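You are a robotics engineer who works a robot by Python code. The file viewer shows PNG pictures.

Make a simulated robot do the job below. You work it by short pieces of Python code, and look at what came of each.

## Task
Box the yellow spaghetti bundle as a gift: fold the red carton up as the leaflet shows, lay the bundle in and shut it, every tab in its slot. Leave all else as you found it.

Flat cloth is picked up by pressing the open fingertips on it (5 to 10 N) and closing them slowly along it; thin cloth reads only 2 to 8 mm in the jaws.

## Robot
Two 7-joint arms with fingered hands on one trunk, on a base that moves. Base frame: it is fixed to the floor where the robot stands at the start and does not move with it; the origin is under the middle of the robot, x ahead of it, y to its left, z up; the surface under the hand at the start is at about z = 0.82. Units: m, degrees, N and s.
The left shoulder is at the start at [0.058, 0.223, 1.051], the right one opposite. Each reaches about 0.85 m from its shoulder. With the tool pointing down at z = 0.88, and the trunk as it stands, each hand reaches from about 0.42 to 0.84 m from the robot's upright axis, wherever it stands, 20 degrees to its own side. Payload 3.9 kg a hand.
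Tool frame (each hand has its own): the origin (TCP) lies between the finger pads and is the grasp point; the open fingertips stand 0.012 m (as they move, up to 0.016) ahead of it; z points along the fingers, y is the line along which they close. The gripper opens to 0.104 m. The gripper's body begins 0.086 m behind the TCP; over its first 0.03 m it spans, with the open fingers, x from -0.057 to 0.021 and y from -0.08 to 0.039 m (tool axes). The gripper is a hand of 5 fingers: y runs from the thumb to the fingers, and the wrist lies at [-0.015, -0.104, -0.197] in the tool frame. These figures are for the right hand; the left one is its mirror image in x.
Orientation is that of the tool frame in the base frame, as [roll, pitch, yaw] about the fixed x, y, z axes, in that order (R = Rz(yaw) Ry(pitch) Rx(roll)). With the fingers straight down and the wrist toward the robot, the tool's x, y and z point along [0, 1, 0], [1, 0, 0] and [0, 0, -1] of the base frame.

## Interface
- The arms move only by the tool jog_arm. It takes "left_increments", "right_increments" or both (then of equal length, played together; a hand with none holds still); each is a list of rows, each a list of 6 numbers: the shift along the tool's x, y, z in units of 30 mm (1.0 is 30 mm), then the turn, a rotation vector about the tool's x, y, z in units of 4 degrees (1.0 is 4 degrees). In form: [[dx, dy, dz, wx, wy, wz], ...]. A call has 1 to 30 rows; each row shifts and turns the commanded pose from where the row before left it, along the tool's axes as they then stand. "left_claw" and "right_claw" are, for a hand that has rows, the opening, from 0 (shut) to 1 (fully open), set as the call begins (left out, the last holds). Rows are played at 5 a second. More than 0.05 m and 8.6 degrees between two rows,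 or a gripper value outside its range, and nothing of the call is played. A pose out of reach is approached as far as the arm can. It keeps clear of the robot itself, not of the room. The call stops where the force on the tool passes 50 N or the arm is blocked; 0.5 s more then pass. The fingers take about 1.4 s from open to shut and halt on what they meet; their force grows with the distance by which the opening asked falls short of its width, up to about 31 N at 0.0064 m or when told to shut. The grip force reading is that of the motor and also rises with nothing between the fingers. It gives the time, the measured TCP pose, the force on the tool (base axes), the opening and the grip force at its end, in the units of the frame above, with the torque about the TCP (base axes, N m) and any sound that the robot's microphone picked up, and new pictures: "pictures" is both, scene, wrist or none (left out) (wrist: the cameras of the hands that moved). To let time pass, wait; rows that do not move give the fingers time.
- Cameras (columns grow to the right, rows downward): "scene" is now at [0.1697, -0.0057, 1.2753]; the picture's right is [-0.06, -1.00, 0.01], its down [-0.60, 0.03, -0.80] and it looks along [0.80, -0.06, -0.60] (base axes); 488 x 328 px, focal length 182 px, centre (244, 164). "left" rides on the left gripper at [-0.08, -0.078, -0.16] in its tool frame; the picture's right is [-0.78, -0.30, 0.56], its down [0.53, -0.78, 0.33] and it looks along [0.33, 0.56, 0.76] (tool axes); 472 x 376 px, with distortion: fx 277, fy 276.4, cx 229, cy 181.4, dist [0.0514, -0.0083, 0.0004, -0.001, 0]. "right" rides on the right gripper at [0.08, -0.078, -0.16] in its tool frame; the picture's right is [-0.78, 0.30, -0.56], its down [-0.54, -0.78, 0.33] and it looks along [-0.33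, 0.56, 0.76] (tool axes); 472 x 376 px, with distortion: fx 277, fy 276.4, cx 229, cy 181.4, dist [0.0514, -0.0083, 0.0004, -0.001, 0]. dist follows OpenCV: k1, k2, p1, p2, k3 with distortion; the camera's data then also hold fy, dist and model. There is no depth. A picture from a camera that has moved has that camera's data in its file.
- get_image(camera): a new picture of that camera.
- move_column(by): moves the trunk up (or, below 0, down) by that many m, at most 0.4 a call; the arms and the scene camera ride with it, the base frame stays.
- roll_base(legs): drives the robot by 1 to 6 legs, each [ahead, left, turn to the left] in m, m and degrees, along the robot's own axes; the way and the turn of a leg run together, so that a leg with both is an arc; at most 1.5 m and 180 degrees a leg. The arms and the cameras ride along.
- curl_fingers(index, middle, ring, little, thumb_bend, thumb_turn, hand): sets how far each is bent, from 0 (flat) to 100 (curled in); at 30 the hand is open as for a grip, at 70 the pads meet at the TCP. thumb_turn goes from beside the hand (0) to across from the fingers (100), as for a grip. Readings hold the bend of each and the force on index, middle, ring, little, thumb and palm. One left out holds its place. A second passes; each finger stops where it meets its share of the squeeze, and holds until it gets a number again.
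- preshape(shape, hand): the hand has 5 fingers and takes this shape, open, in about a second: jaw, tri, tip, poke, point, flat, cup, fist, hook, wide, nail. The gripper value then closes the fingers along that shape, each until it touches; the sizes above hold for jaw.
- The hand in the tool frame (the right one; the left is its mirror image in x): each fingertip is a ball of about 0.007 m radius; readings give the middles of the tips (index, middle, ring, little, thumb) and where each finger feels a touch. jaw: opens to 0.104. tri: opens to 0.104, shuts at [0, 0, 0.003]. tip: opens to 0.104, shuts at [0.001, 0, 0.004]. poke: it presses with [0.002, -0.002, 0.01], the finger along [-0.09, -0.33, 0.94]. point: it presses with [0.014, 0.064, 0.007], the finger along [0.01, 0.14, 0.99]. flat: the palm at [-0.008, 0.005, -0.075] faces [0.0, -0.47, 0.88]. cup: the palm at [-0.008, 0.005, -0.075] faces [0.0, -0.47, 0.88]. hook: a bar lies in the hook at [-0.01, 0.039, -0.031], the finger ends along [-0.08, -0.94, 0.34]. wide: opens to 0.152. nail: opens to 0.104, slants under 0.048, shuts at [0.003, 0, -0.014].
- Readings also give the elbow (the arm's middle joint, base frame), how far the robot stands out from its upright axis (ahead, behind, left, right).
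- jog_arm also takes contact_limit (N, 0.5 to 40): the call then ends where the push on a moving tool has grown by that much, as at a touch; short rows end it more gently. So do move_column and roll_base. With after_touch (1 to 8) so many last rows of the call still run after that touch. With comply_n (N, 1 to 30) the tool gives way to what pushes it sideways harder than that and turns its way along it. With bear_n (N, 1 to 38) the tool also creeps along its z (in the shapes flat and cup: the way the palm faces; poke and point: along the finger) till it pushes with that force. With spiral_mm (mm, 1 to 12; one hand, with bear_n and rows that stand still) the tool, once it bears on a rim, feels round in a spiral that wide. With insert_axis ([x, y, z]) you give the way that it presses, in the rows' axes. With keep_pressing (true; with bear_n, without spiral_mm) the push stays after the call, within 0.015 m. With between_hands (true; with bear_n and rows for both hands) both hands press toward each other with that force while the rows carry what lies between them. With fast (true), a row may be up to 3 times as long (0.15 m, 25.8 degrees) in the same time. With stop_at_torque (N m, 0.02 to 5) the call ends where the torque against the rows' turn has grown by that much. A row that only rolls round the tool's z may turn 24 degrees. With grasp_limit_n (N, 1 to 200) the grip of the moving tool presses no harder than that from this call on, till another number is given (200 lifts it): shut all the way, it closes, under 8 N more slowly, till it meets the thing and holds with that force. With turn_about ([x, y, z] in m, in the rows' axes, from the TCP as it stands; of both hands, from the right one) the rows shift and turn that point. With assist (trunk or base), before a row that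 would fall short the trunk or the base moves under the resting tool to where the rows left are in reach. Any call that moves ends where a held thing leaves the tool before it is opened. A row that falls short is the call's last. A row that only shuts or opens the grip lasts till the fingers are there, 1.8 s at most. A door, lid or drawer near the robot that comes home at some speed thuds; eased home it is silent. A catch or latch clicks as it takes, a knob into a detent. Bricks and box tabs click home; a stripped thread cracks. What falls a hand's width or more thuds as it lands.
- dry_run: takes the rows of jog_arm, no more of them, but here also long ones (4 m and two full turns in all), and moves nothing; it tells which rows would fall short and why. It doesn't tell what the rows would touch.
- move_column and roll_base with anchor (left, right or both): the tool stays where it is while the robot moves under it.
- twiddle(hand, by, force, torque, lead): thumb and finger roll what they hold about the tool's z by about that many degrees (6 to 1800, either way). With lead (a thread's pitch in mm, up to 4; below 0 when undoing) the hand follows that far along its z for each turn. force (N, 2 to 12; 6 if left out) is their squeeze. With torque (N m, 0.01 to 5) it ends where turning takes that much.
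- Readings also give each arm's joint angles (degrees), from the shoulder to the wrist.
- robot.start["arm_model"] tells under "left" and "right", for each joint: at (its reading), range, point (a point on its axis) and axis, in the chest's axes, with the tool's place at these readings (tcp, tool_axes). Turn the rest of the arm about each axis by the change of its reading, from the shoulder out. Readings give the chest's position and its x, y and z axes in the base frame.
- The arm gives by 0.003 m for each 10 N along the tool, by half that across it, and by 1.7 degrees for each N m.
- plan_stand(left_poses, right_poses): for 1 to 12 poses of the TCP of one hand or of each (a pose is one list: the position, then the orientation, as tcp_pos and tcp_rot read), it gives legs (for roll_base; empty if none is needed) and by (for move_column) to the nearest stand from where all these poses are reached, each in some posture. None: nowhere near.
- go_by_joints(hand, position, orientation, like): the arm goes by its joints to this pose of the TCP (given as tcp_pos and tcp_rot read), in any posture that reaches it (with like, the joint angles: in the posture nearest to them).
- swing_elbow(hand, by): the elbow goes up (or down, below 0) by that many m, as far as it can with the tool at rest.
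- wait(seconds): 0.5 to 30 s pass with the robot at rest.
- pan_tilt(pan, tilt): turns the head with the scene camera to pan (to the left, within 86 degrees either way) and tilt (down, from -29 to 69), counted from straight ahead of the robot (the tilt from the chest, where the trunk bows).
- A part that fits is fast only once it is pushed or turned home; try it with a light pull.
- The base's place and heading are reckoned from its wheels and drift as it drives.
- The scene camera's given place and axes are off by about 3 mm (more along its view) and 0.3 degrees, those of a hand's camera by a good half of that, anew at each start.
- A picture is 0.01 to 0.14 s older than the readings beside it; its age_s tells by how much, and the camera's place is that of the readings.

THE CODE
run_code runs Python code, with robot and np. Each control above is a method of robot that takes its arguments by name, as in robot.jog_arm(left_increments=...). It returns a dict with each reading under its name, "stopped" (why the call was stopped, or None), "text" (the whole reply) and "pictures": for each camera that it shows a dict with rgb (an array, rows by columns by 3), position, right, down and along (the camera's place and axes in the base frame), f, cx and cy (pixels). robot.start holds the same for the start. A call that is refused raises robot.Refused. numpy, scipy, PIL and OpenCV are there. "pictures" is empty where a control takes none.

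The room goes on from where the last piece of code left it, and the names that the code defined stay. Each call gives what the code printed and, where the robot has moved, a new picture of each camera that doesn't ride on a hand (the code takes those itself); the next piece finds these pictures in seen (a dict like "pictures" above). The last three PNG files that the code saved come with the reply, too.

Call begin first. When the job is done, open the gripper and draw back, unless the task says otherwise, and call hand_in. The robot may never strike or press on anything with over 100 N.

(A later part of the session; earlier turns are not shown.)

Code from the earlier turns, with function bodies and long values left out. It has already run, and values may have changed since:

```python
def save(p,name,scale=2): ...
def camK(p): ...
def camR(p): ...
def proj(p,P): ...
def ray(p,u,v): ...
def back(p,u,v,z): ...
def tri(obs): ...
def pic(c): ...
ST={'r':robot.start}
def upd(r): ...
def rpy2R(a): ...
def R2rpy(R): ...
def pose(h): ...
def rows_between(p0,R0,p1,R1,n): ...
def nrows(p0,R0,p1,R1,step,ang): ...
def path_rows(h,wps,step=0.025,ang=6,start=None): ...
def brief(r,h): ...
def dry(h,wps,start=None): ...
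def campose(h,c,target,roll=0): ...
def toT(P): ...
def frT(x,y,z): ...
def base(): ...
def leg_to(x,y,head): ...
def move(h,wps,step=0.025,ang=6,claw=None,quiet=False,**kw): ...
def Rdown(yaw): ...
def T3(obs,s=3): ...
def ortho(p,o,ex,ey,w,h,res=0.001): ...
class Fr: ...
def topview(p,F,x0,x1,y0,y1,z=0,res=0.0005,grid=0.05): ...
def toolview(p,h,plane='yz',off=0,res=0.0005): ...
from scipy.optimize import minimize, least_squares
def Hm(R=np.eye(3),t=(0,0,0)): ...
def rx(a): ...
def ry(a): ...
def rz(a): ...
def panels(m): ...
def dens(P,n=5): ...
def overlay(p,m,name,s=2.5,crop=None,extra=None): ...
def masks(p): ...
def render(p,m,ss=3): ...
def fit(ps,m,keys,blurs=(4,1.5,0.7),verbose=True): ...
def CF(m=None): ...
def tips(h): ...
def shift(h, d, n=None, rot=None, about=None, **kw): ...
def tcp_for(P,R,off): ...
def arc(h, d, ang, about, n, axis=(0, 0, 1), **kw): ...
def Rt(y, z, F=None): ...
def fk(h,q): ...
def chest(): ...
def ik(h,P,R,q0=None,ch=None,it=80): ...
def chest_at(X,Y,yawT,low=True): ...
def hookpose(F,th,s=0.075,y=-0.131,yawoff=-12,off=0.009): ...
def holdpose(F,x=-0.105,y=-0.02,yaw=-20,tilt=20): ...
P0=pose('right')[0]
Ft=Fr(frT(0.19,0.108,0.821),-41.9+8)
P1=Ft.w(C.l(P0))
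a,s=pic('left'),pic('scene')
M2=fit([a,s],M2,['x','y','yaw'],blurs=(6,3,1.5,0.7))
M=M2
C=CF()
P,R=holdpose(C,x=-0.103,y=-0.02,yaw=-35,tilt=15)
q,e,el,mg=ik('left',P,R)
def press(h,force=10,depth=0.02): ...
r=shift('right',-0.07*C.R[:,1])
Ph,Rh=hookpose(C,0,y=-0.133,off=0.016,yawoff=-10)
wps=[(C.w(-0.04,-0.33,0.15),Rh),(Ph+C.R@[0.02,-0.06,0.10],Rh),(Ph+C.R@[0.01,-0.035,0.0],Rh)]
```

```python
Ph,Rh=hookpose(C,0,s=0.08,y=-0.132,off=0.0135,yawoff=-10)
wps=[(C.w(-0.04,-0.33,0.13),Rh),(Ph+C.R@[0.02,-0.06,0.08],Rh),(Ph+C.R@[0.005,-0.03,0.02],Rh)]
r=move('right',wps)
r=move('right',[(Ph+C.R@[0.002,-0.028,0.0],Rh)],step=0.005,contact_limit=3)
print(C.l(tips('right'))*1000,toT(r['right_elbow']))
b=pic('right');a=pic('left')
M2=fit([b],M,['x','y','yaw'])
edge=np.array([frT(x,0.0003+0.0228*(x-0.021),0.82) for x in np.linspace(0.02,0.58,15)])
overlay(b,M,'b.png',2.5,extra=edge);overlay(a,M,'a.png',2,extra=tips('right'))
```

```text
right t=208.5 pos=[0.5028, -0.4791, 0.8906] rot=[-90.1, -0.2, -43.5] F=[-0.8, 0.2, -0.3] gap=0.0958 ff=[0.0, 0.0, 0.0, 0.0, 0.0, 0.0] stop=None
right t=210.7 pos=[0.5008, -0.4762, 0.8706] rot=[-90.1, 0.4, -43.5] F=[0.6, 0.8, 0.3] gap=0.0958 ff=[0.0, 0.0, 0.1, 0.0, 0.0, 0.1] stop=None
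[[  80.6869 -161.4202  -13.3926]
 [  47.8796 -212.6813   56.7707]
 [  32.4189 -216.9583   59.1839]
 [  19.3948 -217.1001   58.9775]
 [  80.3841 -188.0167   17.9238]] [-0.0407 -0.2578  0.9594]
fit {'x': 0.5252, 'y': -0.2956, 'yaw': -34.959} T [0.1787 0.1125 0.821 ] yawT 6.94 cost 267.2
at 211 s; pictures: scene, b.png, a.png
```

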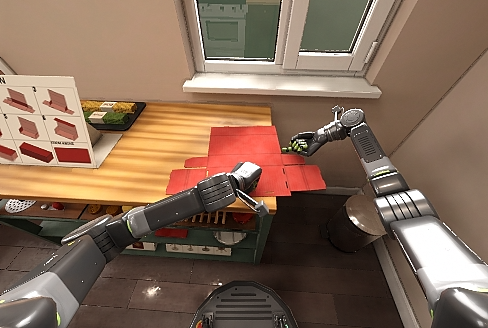

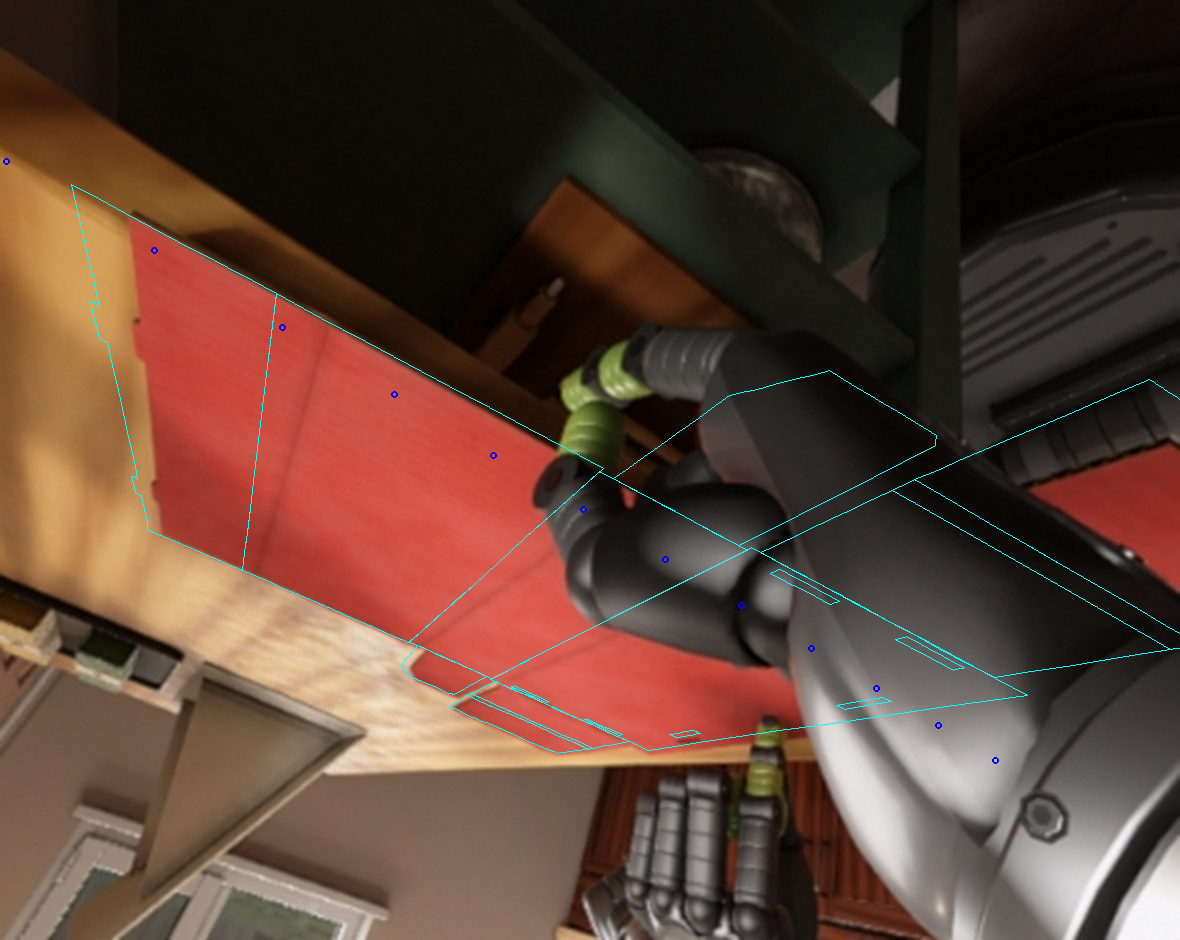

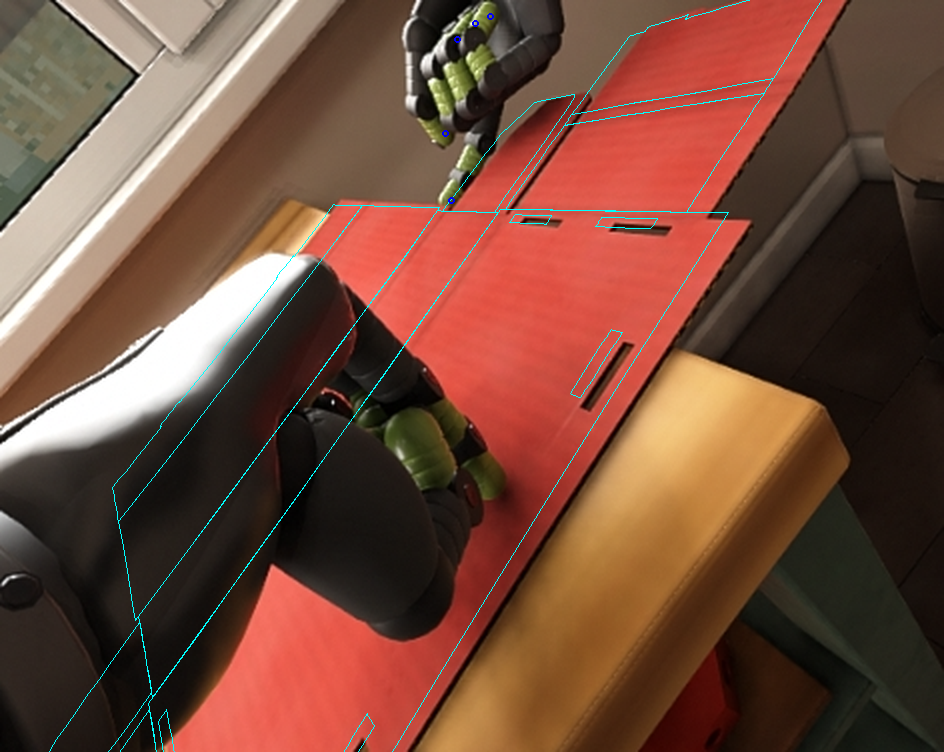

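```python
r=upd(robot.wait(seconds=0.6));print(brief(r,'left'));print(brief(r,'right'),r.get('right_touch'))
print(C.l(tips('left'))[0]*1000,r['chest position'],base())
b=pic('right');a=pic('left');s=pic('scene')
def fitpts(m,keys,obs):
    # obs: (picture, panel, vertex index, u, v) in raw pixels
    def res(v):
        mm=dict(m);mm.update(zip(keys,v));pn=panels(mm)
        return np.concatenate([proj(p,pn[n][0][i])[0]-[u,w] for p,n,i,u,w in obs])
    o=least_squares(res,[m.get(k,0) for k in keys],x_scale=[0.001 if k in 'x y z'.split() else 1 for k in keys])
    mm=dict(m);mm.update(zip(keys,map(float,o.x)))
    print('fitpts',{k:round(mm[k],4) for k in keys},'T',toT([mm['x'],mm['y'],mm['z']]),'yawT',round(mm['yaw']+41.9,2),'res',o.fun.round(1));return mm
M2=fitpts(M,['x','y','z','yaw'],[(a,'base',2,751/2,222/2),(a,'flap',10,339/2,201/2),(b,'flap',10,132/2.5,217/2.5),(b,'flap',1,160/2.5,531/2.5),(a,'slotR2',1,634/2,343/2)])
M3=fit([a,b],M2,['x','y','z','yaw'],blurs=(1.5,0.7))
overlay(s,M3,'s.png',4,crop=(130,80,400,250));overlay(a,M3,'a.png',2)
```

```text
left t=211.4 pos=[0.434, -0.2671, 0.8331] rot=[164.7, 0.2, 21.4] F=[0.5, -0.8, 9.8] gap=0.0 ff=[10.0, 0.1, 0.0, 0.0, 0.0, 0.0] stop=None
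right t=211.4 pos=[0.5009, -0.4761, 0.8707] rot=[-90.1, 0.4, -43.4] F=[-0.2, 0.1, 0.4] gap=0.0958 ff=[0.0, 0.0, 0.0, 0.1, 0.0, 0.0] stop=None None
[-112.5985  -20.1242   10.6008] [0.0967, 0.0308, 1.1285] [  0.1027   0.0284 -36.9   ]
fitpts {'x': 0.5179, 'y': -0.305, 'z': 0.8174, 'yaw': -31.1284} T [0.1796 0.1007 0.8174] yawT 10.77 res [  7.6 -14.6  -0.9   4.7 -10.   -7.4   9.3   3.5  -4.9  20. ]
fit {'x': 0.5252, 'y': -0.3008, 'z': 0.8217, 'yaw': -34.3731} T [0.1822 0.1086 0.8217] yawT 7.53 cost 773.5
at 211 s; pictures: scene, s.png, a.png
```

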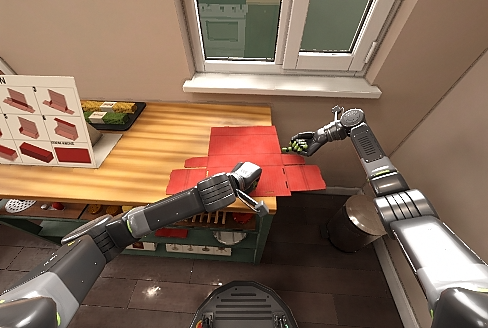

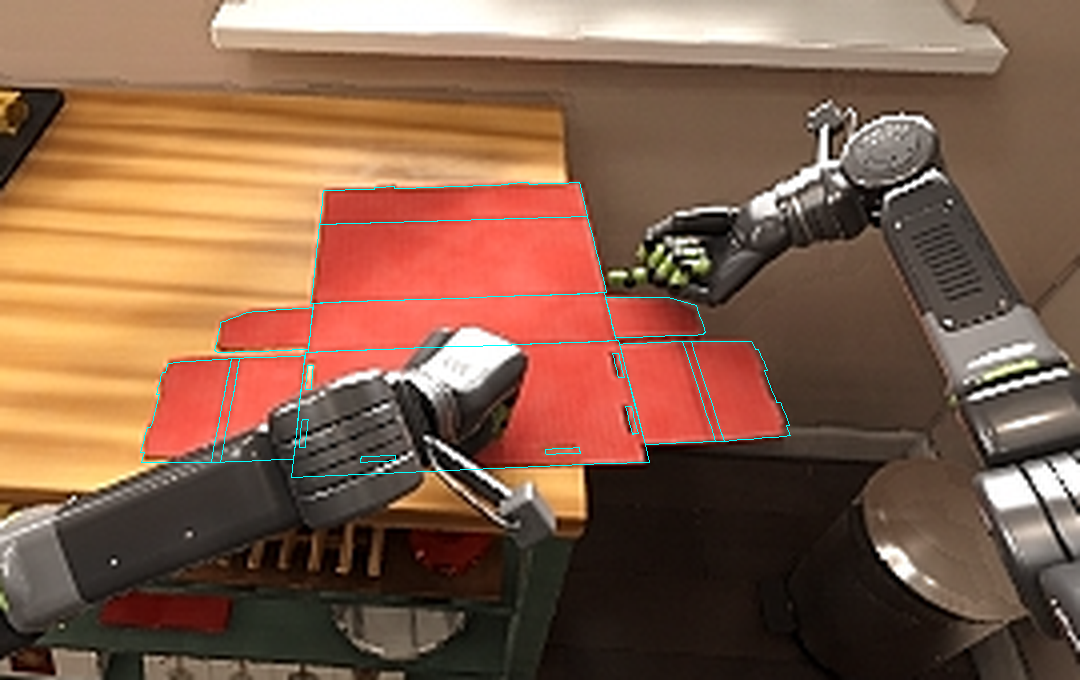

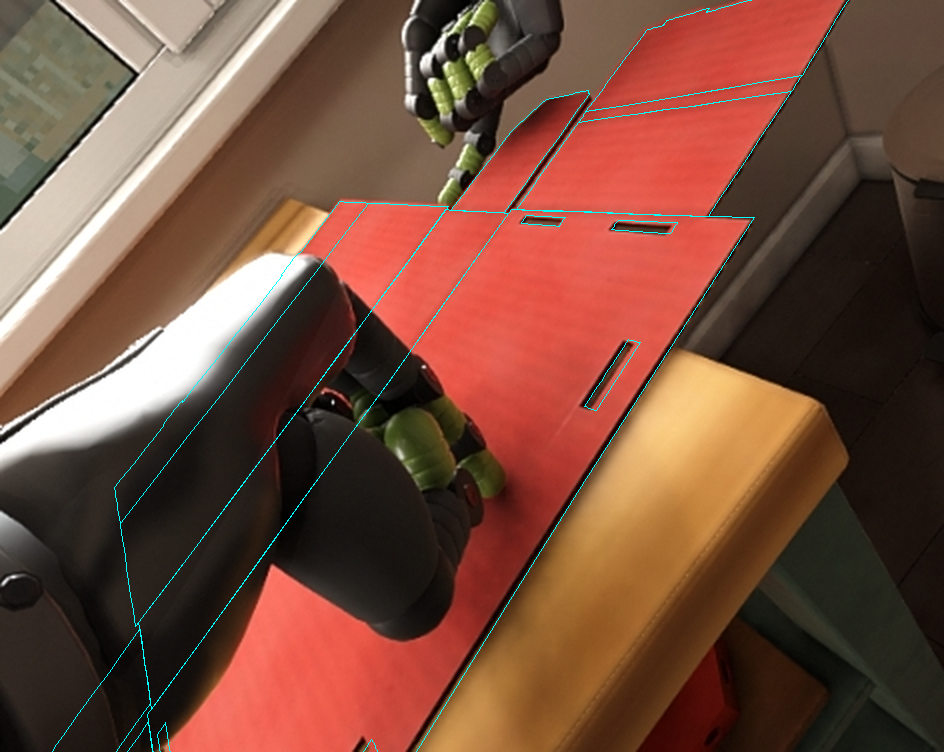

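```python
M=M3;M['z']=0.821;C=CF()
for i in range(2):
    r=upd(robot.wait(seconds=1.5));print(r['left_bend'],r['left_fingertips'][0],C.l(tips('left'))[0]*1000,r['left_force'])
Ph,Rh=hookpose(C,0,s=0.08,y=-0.131,off=0.0135,yawoff=-10)
r=move('right',[(Ph+C.R@[0,-0.025,0.0],Rh),(Ph,Rh)],step=0.005,contact_limit=3)
print(C.l(tips('right'))[0]*1000)
if not r['stopped']:
    r=move('right',[hookpose(C,t,s=0.08,yawoff=-10) for t in np.arange(0,31,3)],step=0.01)
    r=upd(robot.wait(seconds=0.6));print(brief(r,'right'),r.get('right_touch'));print(C.l(tips('right'))[0]*1000,C.l(tips('left'))[0]*1000)
a=pic('left');s=pic('scene')
M2=fit([a,s],dict(M,b=30),['b','l','f'])
overlay(s,M2,'s.png',4,crop=(130,60,400,250));overlay(a,M2,'a.png',2)
```

```text
[74.0, 93.0, 95.0, 96.0, 100.0, 100.0] [-0.0045, -0.0083, -0.0007] [-103.7014  -22.8092   10.7008] [0.4, -0.4, 9.6]
[74.0, 93.0, 95.0, 96.0, 100.0, 100.0] [-0.0045, -0.008, -0.0003] [-103.6535  -22.98     10.3941] [0.3, -0.6, 9.6]
right t=216.6 pos=[0.5067, -0.4416, 0.8708] rot=[-90.0, -0.1, -44.0] F=[-0.4, -0.1, -0.9] gap=0.0958 ff=[0.0, 0.0, 0.0, 0.1, 0.0, 0.0] stop=None
[  77.6612 -129.3055  -13.0762]
right t=219.3 pos=[0.5021, -0.4422, 0.9171] rot=[-90.0, -0.1, -44.6] F=[0.9, 0.1, -2.5] gap=0.0 ff=[2.7, 0.0, 0.1, 0.1, 0.0, 0.1] stop=None
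right t=220.0 pos=[0.5022, -0.4421, 0.9168] rot=[-89.9, -0.1, -44.5] F=[0.6, -0.8, -2.3] gap=0.0959 ff=[2.5, 0.1, 0.1, 0.0, 0.1, 0.0] stop=None [[0.0117, 0.0566, -0.0103], None, None, None, None]
[  74.6335 -132.2416   34.1241] [-105.1829  -20.0941   14.5896]
fit {'b': 44.9267, 'l': -33.5479, 'f': 13.6757} T [0.1822 0.1086 0.821 ] yawT 7.53 cost 1141.5
at 220 s; pictures: scene, s.png, a.png
```

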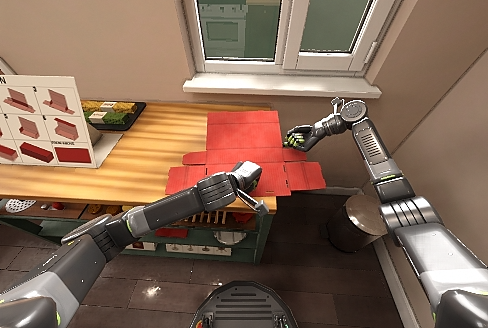

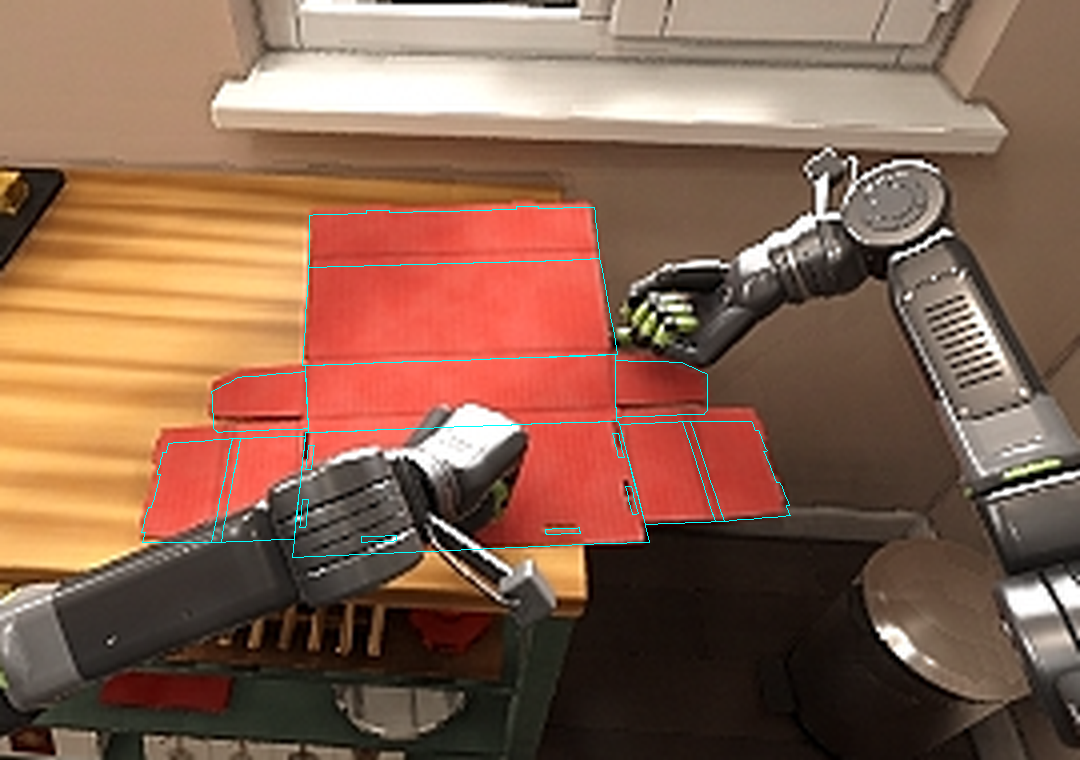

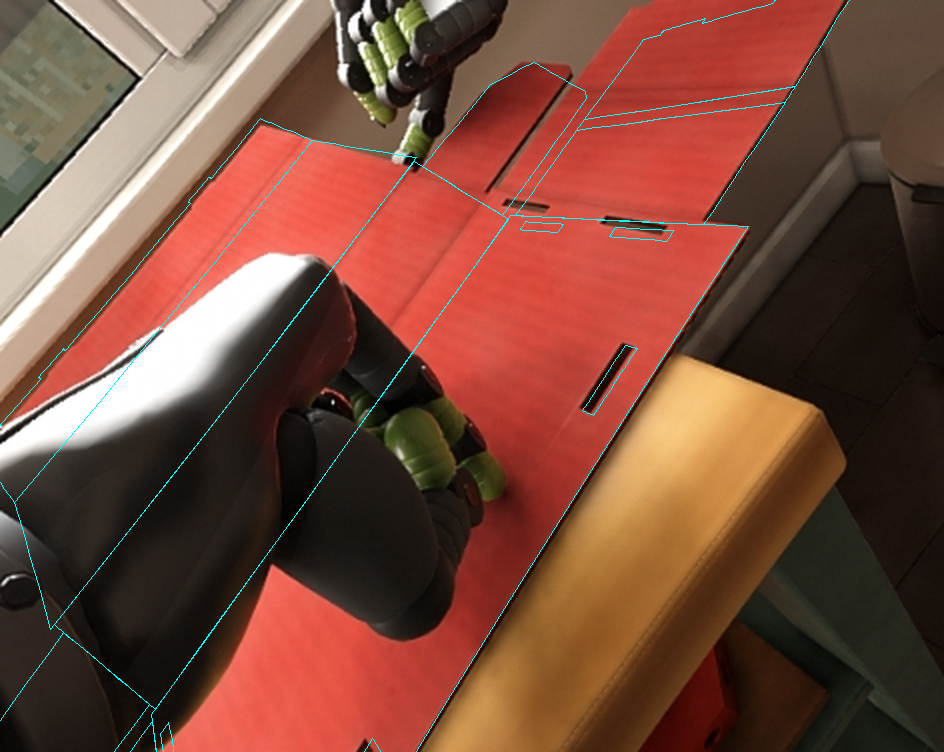

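```python
r=move('right',[hookpose(C,t,s=0.08,yawoff=-10) for t in (24,18,12,6,0)]+[hookpose(C,0,s=0.08,off=0.0125,yawoff=-10)],step=0.01)
r=shift('left',[0,0,0.025])
print(r['left_fingertips'][0])
P,R=holdpose(C,x=-0.062,y=-0.02,yaw=-25,tilt=27)
print(dry('left',[(P+[0,0,0.02],R),(P,R)]))
r=move('left',[(P+[0,0,0.015],R)]);print(toT(r['left_elbow']),r['left_joint angles'])
a=pic('left');s=pic('scene');b=pic('right')
M2=fit([a,b],dict(M,b=3),['x','y','yaw','b','l'])
overlay(a,M2,'a.png',2)
```

```text
right t=221.7 pos=[0.5079, -0.4436, 0.8727] rot=[-90.0, -0.1, -44.5] F=[0.3, -0.1, 0.0] gap=0.0959 ff=[0.0, 0.1, 0.0, 0.1, 0.0, 0.0] stop=None
left t=222.9 pos=[0.4343, -0.2642, 0.8507] rot=[165.0, 0.1, 21.4] F=[0.2, -0.1, 0.9] gap=0.0 ff=[0.0, 0.1, 0.0, 0.0, 0.0, 0.0] stop=None
[-0.0027, -0.0018, 0.0015]
every row is in reach
left fingertips at the last pose, as now bent (base frame): [[0.46, -0.282, 0.829], [0.458, -0.256, 0.873], [0.468, -0.242, 0.878], [0.476, -0.232, 0.882], [0.446, -0.266, 0.867]]
left t=224.0 pos=[0.4626, -0.282, 0.8466] rot=[153.3, 0.0, 30.6] F=[-0.2, 0.4, -0.4] gap=0.0 ff=[0.0, 0.1, 0.0, 0.0, 0.0, 0.0] stop=None
[-0.154   0.4167  0.8872] [41.6, 22.1, -63.3, 118.3, -4.2, -69.9, 53.3]
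fit {'x': 0.5262, 'y': -0.3004, 'yaw': -33.5433, 'b': -0.207, 'l': 0.1946} T [0.1827 0.1097 0.821 ] yawT 8.36 cost 755.4
at 224 s; pictures: scene, a.png
```

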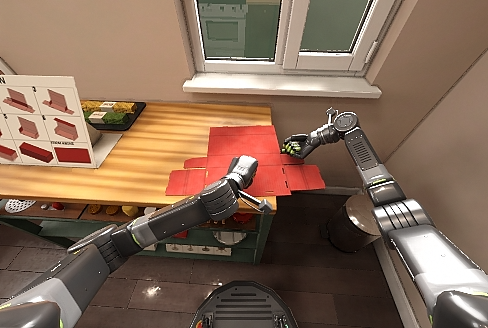

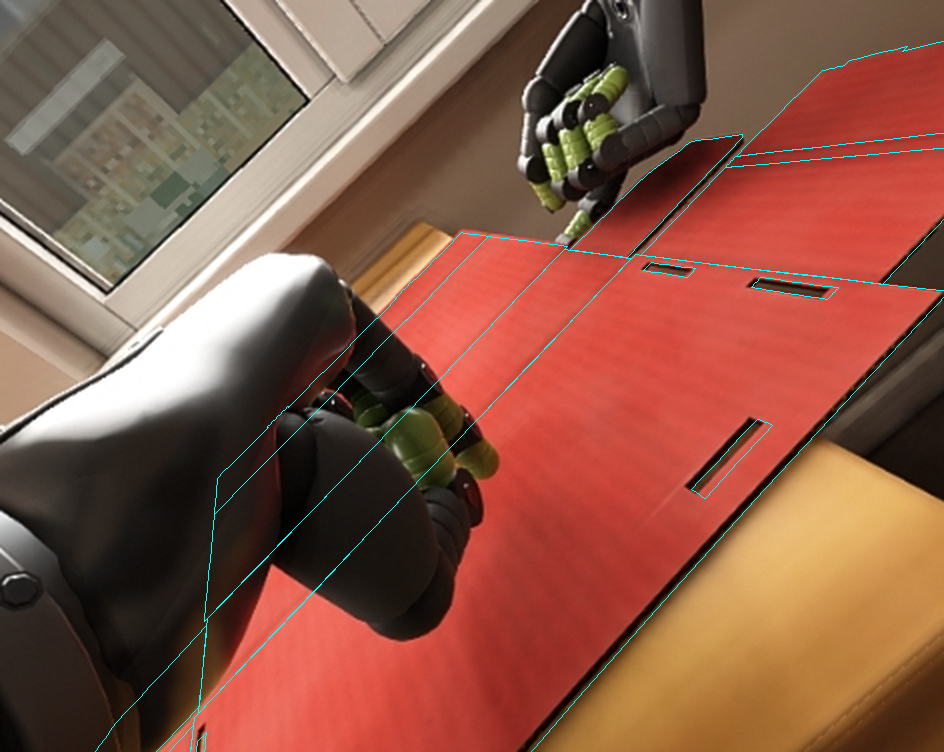

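```python
M=dict(M2,b=0,l=0);C=CF()
r=press('left',13)
print(C.l(tips('left'))[0]*1000)
def hookarc(ths,**kw):
    r=move('right',[hookpose(C,t,yawoff=-10,**kw) for t in ths],step=0.012,quiet=True)
    r=upd(robot.wait(seconds=0.6));print(ths[-1],'F',np.array(r['right_force'])@C.R,r['right_finger forces'],r.get('right_touch'),'tipR',C.l(tips('right'))[0]*1000,'tipL',C.l(tips('left'))[0]*1000,r['left_force'])
    return r
for t0 in (0,15,30,45): r=hookarc(np.arange(t0+3,t0+16,3),s=0.08,y=-0.129)
a=pic('left');s=pic('scene')
M2=fit([a,s],dict(M,b=60),['x','y','yaw','b','l','f'])
overlay(s,M2,'s.png',4,crop=(130,40,400,250));overlay(a,M2,'a.png',2)
```

```text
left t=226.7 pos=[0.4626, -0.281, 0.831] rot=[153.3, 0.1, 30.6] F=[-0.1, -0.2, 1.1] gap=0.0 ff=[1.1, 0.0, 0.0, 0.0, 0.0, 0.0] stop=stopped in row 10 (left hand): the force on the tool changed by as much as was asked; the commanded pose now lies on the row's line, as far along as the tool got
left t=227.3 pos=[0.4626, -0.2812, 0.8307] rot=[153.0, 0.1, 30.6] F=[-0.9, 0.6, 4.8] gap=0.0 ff=[5.2, 0.0, 0.1, 0.0, 0.0, 0.0] stop=None
left t=228.0 pos=[0.4625, -0.2808, 0.8308] rot=[152.7, 0.1, 30.7] F=[-0.4, 0.1, 9.6] gap=0.0 ff=[9.3, 0.1, 0.0, 0.0, 0.0, 0.0] stop=None
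left t=228.9 pos=[0.4628, -0.2808, 0.8306] rot=[152.6, 0.2, 30.6] F=[-0.4, 0.6, 10.4] gap=0.0 ff=[11.0, 0.1, 0.0, 0.0, 0.0, 0.1] stop=None
left t=230.0 pos=[0.4636, -0.2807, 0.8295] rot=[152.6, 0.2, 30.6] F=[-2.0, 2.0, 13.2] gap=0.0 ff=[12.6, 0.0, 0.0, 0.0, 0.0, 0.1] stop=None
[-62.1487 -20.5444   6.431 ]
15 F [-0.4757 -1.6352 -4.1   ] [4.4, 0.1, 0.0, 0.1, 0.0, 0.0] [[0.012, 0.0553, -0.0117], None, None, None, None] tipR [  79.4904 -130.8735   10.6547] tipL [-60.5673 -20.7105   7.0902] [0.8, 0.9, 13.6]
30 F [ 1.6821 -3.804  -5.8   ] [6.3, 0.1, 0.0, 0.1, 0.0, 0.1] [[0.0108, 0.0562, -0.0118], None, None, None, None] tipR [  74.0962 -128.7103   32.0755] tipL [-62.2197 -21.6399   9.2125] [0.6, 3.2, 13.8]
45 F [ 1.7954 -2.8891 -5.4   ] [5.6, 0.0, 0.0, 0.1, 0.0, 0.1] [[0.0101, 0.0581, -0.0116], None, None, None, None] tipR [  63.5263 -128.6094   50.8746] tipL [-62.1745 -22.3054   8.4058] [0.5, 3.0, 13.5]
60 F [ 2.3788 -2.5023 -4.9   ] [4.8, 0.0, 0.0, 0.0, 0.0, 0.0] [[0.0089, 0.0578, -0.0118], None, None, None, None] tipR [  47.6671 -128.7883   66.7769] tipL [-60.5946 -22.4234   6.6892] [-1.7, 3.5, 11.0]
fit {'x': 0.5306, 'y': -0.3022, 'yaw': -33.497, 'b': 59.7032, 'l': 1.8761, 'f': 3.3553} T [0.1872 0.1112 0.821 ] yawT 8.4 cost 599.6
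at 239 s; pictures: scene, s.png, a.png
```

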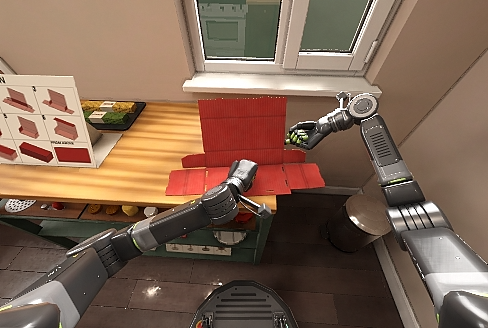

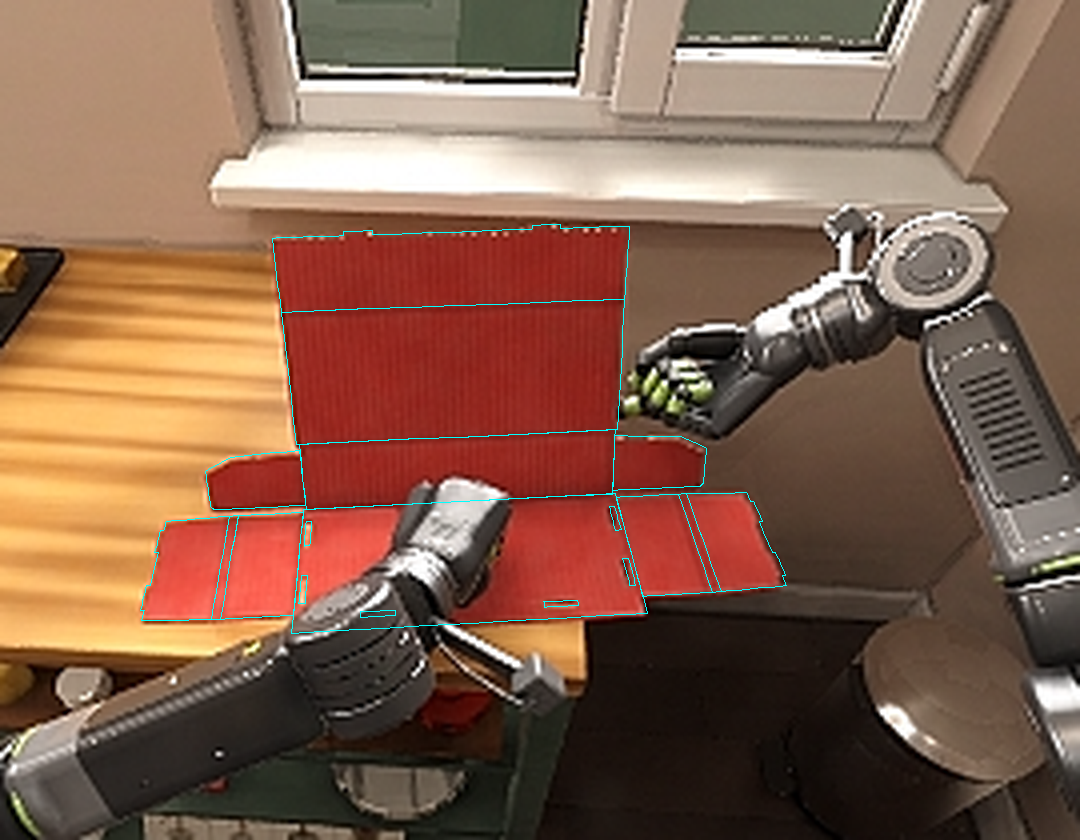

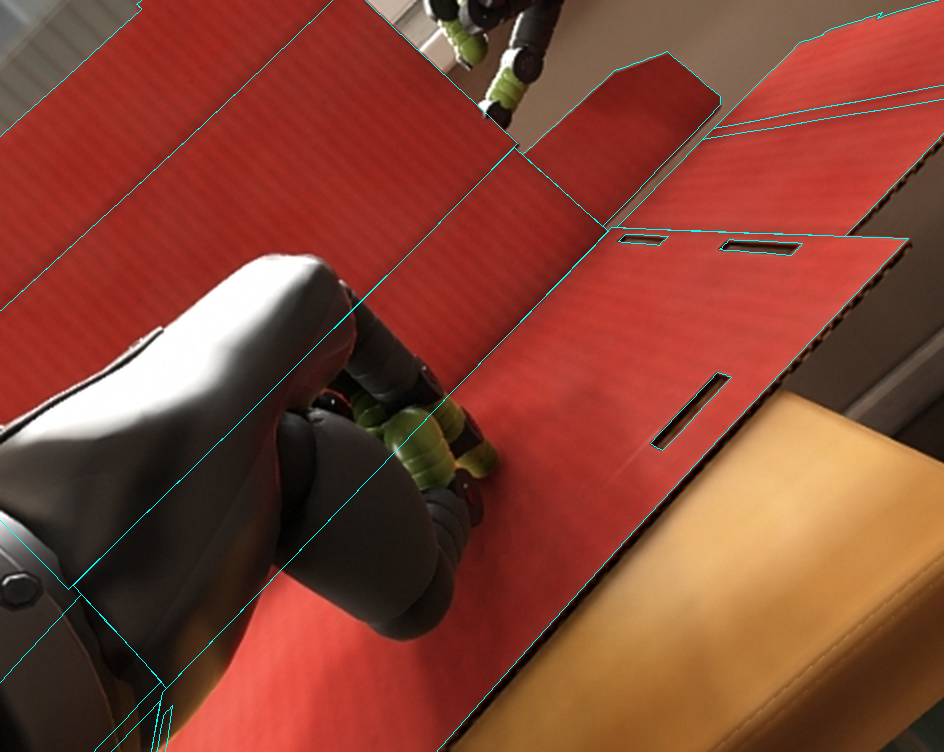

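```python
r=shift('left',[0,0,-0.002],n=1,hold=2)
for t0 in (60,75,90): r=hookarc(np.arange(t0+3,t0+16,3),s=0.08,y=-0.128)
a=pic('left');s=pic('scene')
M2=fit([a,s],dict(M,b=100),['x','y','yaw','b','l','f'],blurs=(6,3,1.5,0.7))
overlay(s,M2,'s.png',4,crop=(130,40,400,250));overlay(a,M2,'a.png',2)
```

```text
left t=239.7 pos=[0.4617, -0.2812, 0.8295] rot=[152.4, 0.0, 30.6] F=[-2.2, 4.0, 15.0] gap=0.0 ff=[14.5, 0.1, 0.1, 0.0, 0.1, 0.0] stop=None
75 F [ 3.2929 -2.9761 -2.7   ] [5.2, 0.0, 0.1, 0.0, 0.1, 0.0] [[0.0097, 0.0593, -0.0136], None, None, None, None] tipR [  28.5816 -127.7229   73.9958] tipL [-61.4475 -23.3272   6.302 ] [-0.8, 4.8, 14.2]
90 F [ 3.0203 -1.1171 -0.9   ] [3.2, 0.0, 0.1, 0.1, 0.1, 0.0] [[0.0064, 0.0586, -0.0162], None, None, None, None] tipR [   9.0087 -124.8295   85.4807] tipL [-61.7247 -23.2711   6.202 ] [-0.9, 4.8, 14.1]
105 F [ 2.551  -0.2284  0.5   ] [2.8, 0.1, 0.0, 0.1, 0.0, 0.1] [[0.0081, 0.062, -0.0162], None, None, None, None] tipR [ -11.4002 -126.5995   80.0992] tipL [-61.8081 -23.3263   6.102 ] [-1.7, 3.3, 13.9]
fit {'x': 0.5309, 'y': -0.3012, 'yaw': -33.472, 'b': 107.9161, 'l': -1.8518, 'f': 4.2768} T [0.1867 0.1122 0.821 ] yawT 8.43 cost 542.4
at 246 s; pictures: scene, s.png, a.png
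```

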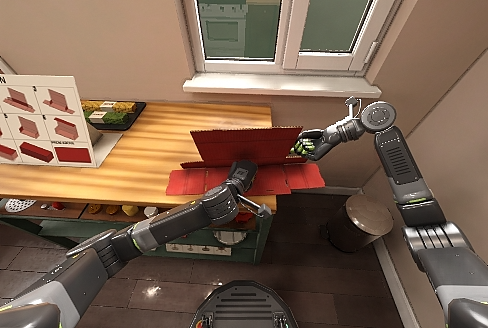

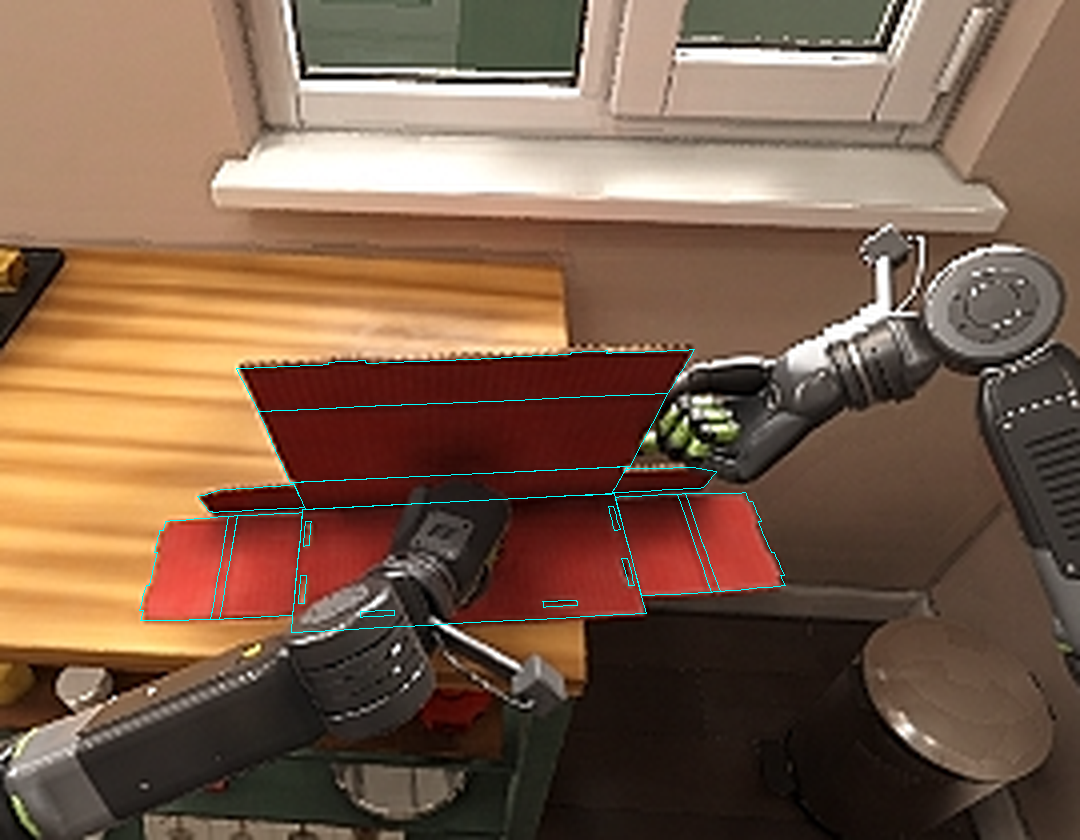

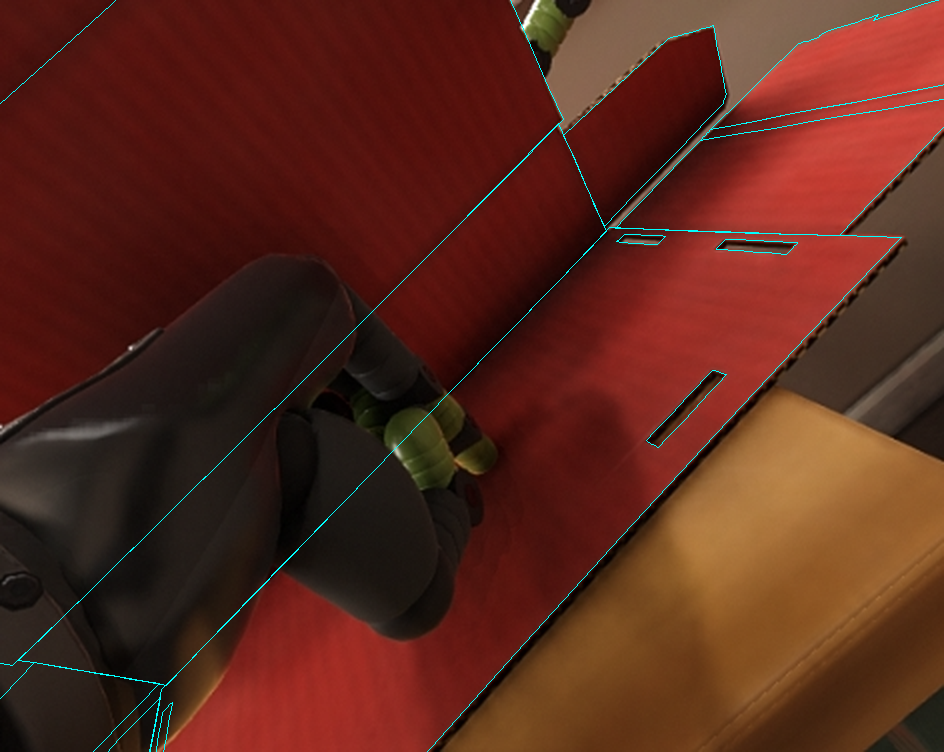

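```python
M=dict(M2,l=0,f=0);C=CF()
for t0 in (105,93,81,69): r=hookarc(np.arange(t0-3,t0-13,-3),s=0.08,y=-0.129)
a=pic('left');s=pic('scene')
M2=fit([a,s],dict(M,b=75),['b','l'],blurs=(6,3,1.5,0.7))
overlay(s,M2,'s.png',3,crop=(130,40,400,250))
```

```text
93 F [ 0.3013 -0.9996  0.6   ] [2.2, 0.1, 0.1, 0.0, 0.0, 0.0] [[0.0083, 0.0596, -0.0145], None, None, None, None] tipR [   3.945  -130.6205   78.128 ] tipL [-65.26   -25.4762   6.1294] [-0.5, 3.3, 13.1]
81 F [ 0.8059  0.413  -0.1   ] [0.7, 0.0, 0.0, 0.0, 0.0, 0.1] [[0.0069, 0.0588, -0.0156], None, None, None, None] tipR [  21.0529 -128.8093   75.8743] tipL [-65.2437 -25.7017   6.1215] [-1.4, 2.5, 14.0]
69 F [ 0.3874 -0.2234  0.6   ] [0.1, 0.1, 0.0, 0.0, 0.1, 0.1] None tipR [  36.281  -130.7014   72.7508] tipL [-65.2437 -25.7017   6.1215] [-0.9, 1.1, 14.2]
57 F [-0.113  -0.5543 -1.    ] [0.0, 0.0, 0.0, 0.0, 0.0, 0.0] None tipR [  51.8066 -128.081    65.676 ] tipL [-65.2437 -25.7017   6.0215] [-0.6, 1.7, 13.2]
fit {'b': 68.2498, 'l': 0.321} T [0.1867 0.1122 0.821 ] yawT 8.43 cost 584.5
at 254 s; pictures: scene, s.png
```

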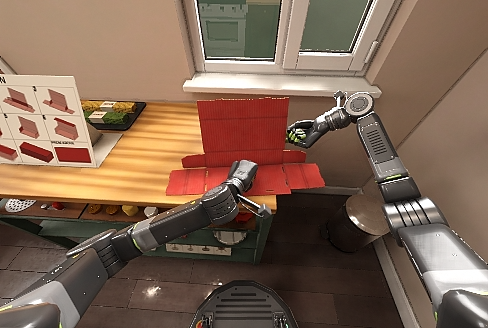

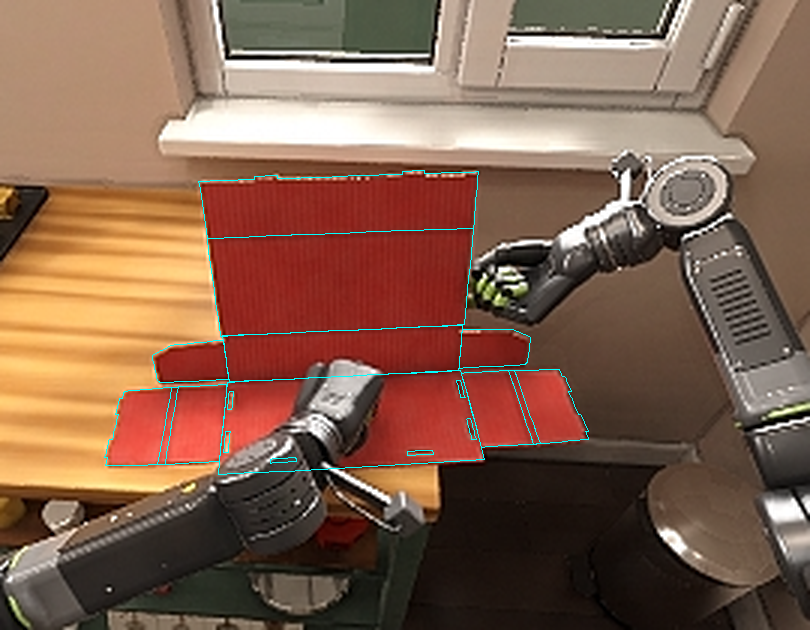

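```python
M['b']=68;r=hookarc([62,66],s=0.08,y=-0.129)
r=shift('left',[0,0,0.02])
P,R=holdpose(C,x=-0.098,y=-0.025,yaw=-17,tilt=31)
print(dry('left',[(P+[0,0,0.02],R),(P,R)]))
r=move('left',[(P+[0,0,0.015],R)]);print(toT(r['left_elbow']),r['left_joint angles'])
r=press('left',14);print(C.l(tips('left'))*1000)
a=pic('left');s=pic('scene')
M=fit([a,s],M,['x','y','yaw','b','l'],blurs=(3,1.5,0.7));C=CF()
overlay(a,M,'a.png',1.5)
```

```text
66 F [-0.082   0.3054 -0.3   ] [0.0, 0.1, 0.1, 0.1, 0.0, 0.0] None tipR [  41.0343 -128.9074   69.1755] tipL [-65.3271 -25.7569   6.0215] [-1.3, 2.3, 14.0]
left t=257.1 pos=[0.463, -0.282, 0.84] rot=[153.2, -0.1, 30.7] F=[0.1, 0.5, -0.3] gap=0.0 ff=[0.1, 0.0, 0.0, 0.1, 0.1, 0.0] stop=None
every row is in reach
left fingertips at the last pose, as now bent (base frame): [[0.435, -0.269, 0.83], [0.425, -0.239, 0.871], [0.432, -0.223, 0.876], [0.439, -0.212, 0.88], [0.415, -0.251, 0.865]]
left t=258.0 pos=[0.4349, -0.2672, 0.8459] rot=[148.7, -0.2, 39.5] F=[0.5, -0.5, -0.7] gap=0.0 ff=[0.0, 0.0, 0.1, 0.0, 0.1, 0.0] stop=None
[-0.1769  0.3879  0.8592] [35.4, 17.3, -67.4, 121.8, -22.3, -79.8, 59.4]
left t=260.7 pos=[0.4339, -0.2654, 0.8313] rot=[148.8, -0.2, 39.5] F=[0.2, 1.2, 1.4] gap=0.0 ff=[1.6, 0.0, 0.0, 0.0, 0.0, 0.0] stop=stopped in row 10 (left hand): the force on the tool changed by as much as was asked; the commanded pose now lies on the row's line, as far along as the tool got
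left t=261.9 pos=[0.4346, -0.2649, 0.8304] rot=[148.5, -0.1, 39.5] F=[-0.2, -0.9, 4.6] gap=0.0 ff=[5.0, 0.0, 0.0, 0.1, 0.1, 0.0] stop=None
left t=262.7 pos=[0.4346, -0.2652, 0.8301] rot=[148.1, 0.0, 39.3] F=[1.0, 0.9, 9.6] gap=0.0 ff=[9.0, 0.1, 0.1, 0.0, 0.0, 0.1] stop=None
left t=263.8 pos=[0.4343, -0.2651, 0.8301] rot=[148.0, 0.2, 39.3] F=[-0.2, 0.5, 11.7] gap=0.0 ff=[11.6, 0.1, 0.1, 0.0, 0.1, 0.0] stop=None
left t=264.6 pos=[0.4358, -0.2667, 0.8307] rot=[147.9, 0.0, 39.5] F=[0.8, 0.3, 12.8] gap=0.0 ff=[13.1, 0.0, 0.1, 0.1, 0.0, 0.0] stop=None
[[ -97.0102  -26.413     7.5622]
 [-121.9843   -6.7371   48.2278]
 [-124.6562   10.0827   52.6251]
 [-126.4941   24.5554   56.5372]
 [-124.4371  -22.1965   42.8678]]
fit {'x': 0.5322, 'y': -0.303, 'yaw': -33.5046, 'b': 67.1199, 'l': 1.0909} T [0.1889 0.1117 0.821 ] yawT 8.4 cost 602.3
at 265 s; pictures: scene, a.png
```

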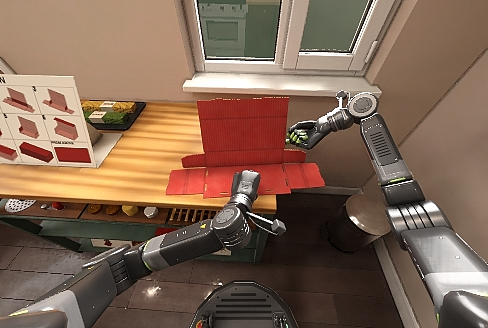

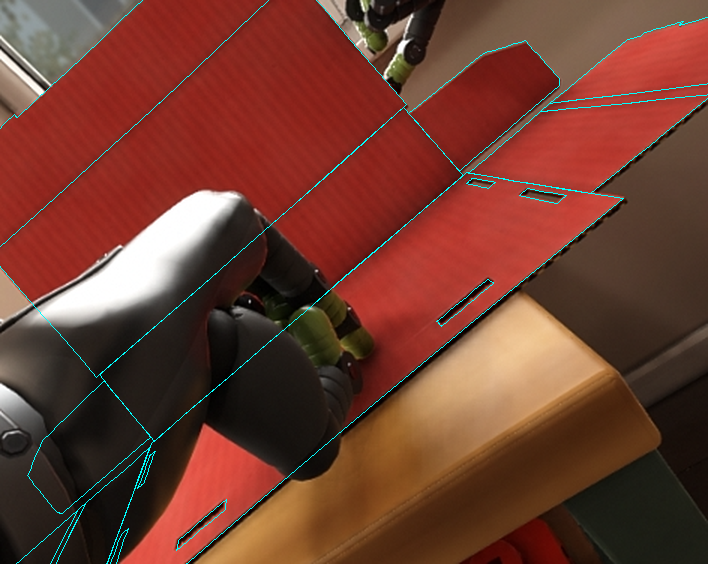

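```python
r=hookarc(np.arange(69,106,4),s=0.08,y=-0.129)
r=hookarc(np.arange(108,124,3),s=0.08,y=-0.129)
a=pic('left');s=pic('scene')
M2=fit([a,s],dict(M,b=124),['x','y','yaw','b','l'],blurs=(3,1.5,0.7))
overlay(a,M2,'a.png',1.5)
r=hookarc(np.arange(120,74,-4),s=0.08,y=-0.130)
a=pic('left');s=pic('scene')
M2=fit([a,s],dict(M,b=88),['x','y','yaw','b','l'],blurs=(3,1.5,0.7))
overlay(a,M2,'b.png',1.5)
```

```text
105 F [ 2.2455 -0.3124 -1.2   ] [2.2, 0.0, 0.0, 0.0, 0.0, 0.1] [[0.0082, 0.0604, -0.0145], None, None, None, None] tipR [ -11.8658 -129.3463   81.3256] tipL [-99.9474 -26.2666   7.4074] [4.1, -1.0, 16.5]
123 F [ 2.4875 -2.6706  2.    ] [3.1, 0.0, 0.0, 0.0, 0.0, 0.0] [[0.0066, 0.062, -0.0157], None, None, None, None] tipR [ -36.3082 -128.061    74.6961] tipL [-100.9702  -25.5384    7.3744] [1.4, -0.2, 15.4]
fit {'x': 0.5292, 'y': -0.3013, 'yaw': -34.5285, 'b': 118.2131, 'l': -1.2131} T [0.1855 0.1109 0.821 ] yawT 7.37 cost 644.5
76 F [ 0.   0.  -0.2] [0.0, 0.0, 0.1, 0.0, 0.0, 0.1] None tipR [  27.7879 -128.8496   75.0604] tipL [-103.2207  -27.1433    7.9307] [1.6, -2.2, 14.2]
fit {'x': 0.5283, 'y': -0.3007, 'yaw': -34.7327, 'b': 84.7832, 'l': -4.5681} T [0.1844 0.1108 0.821 ] yawT 7.17 cost 509.7
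at 274 s; pictures: scene, a.png, b.png
```

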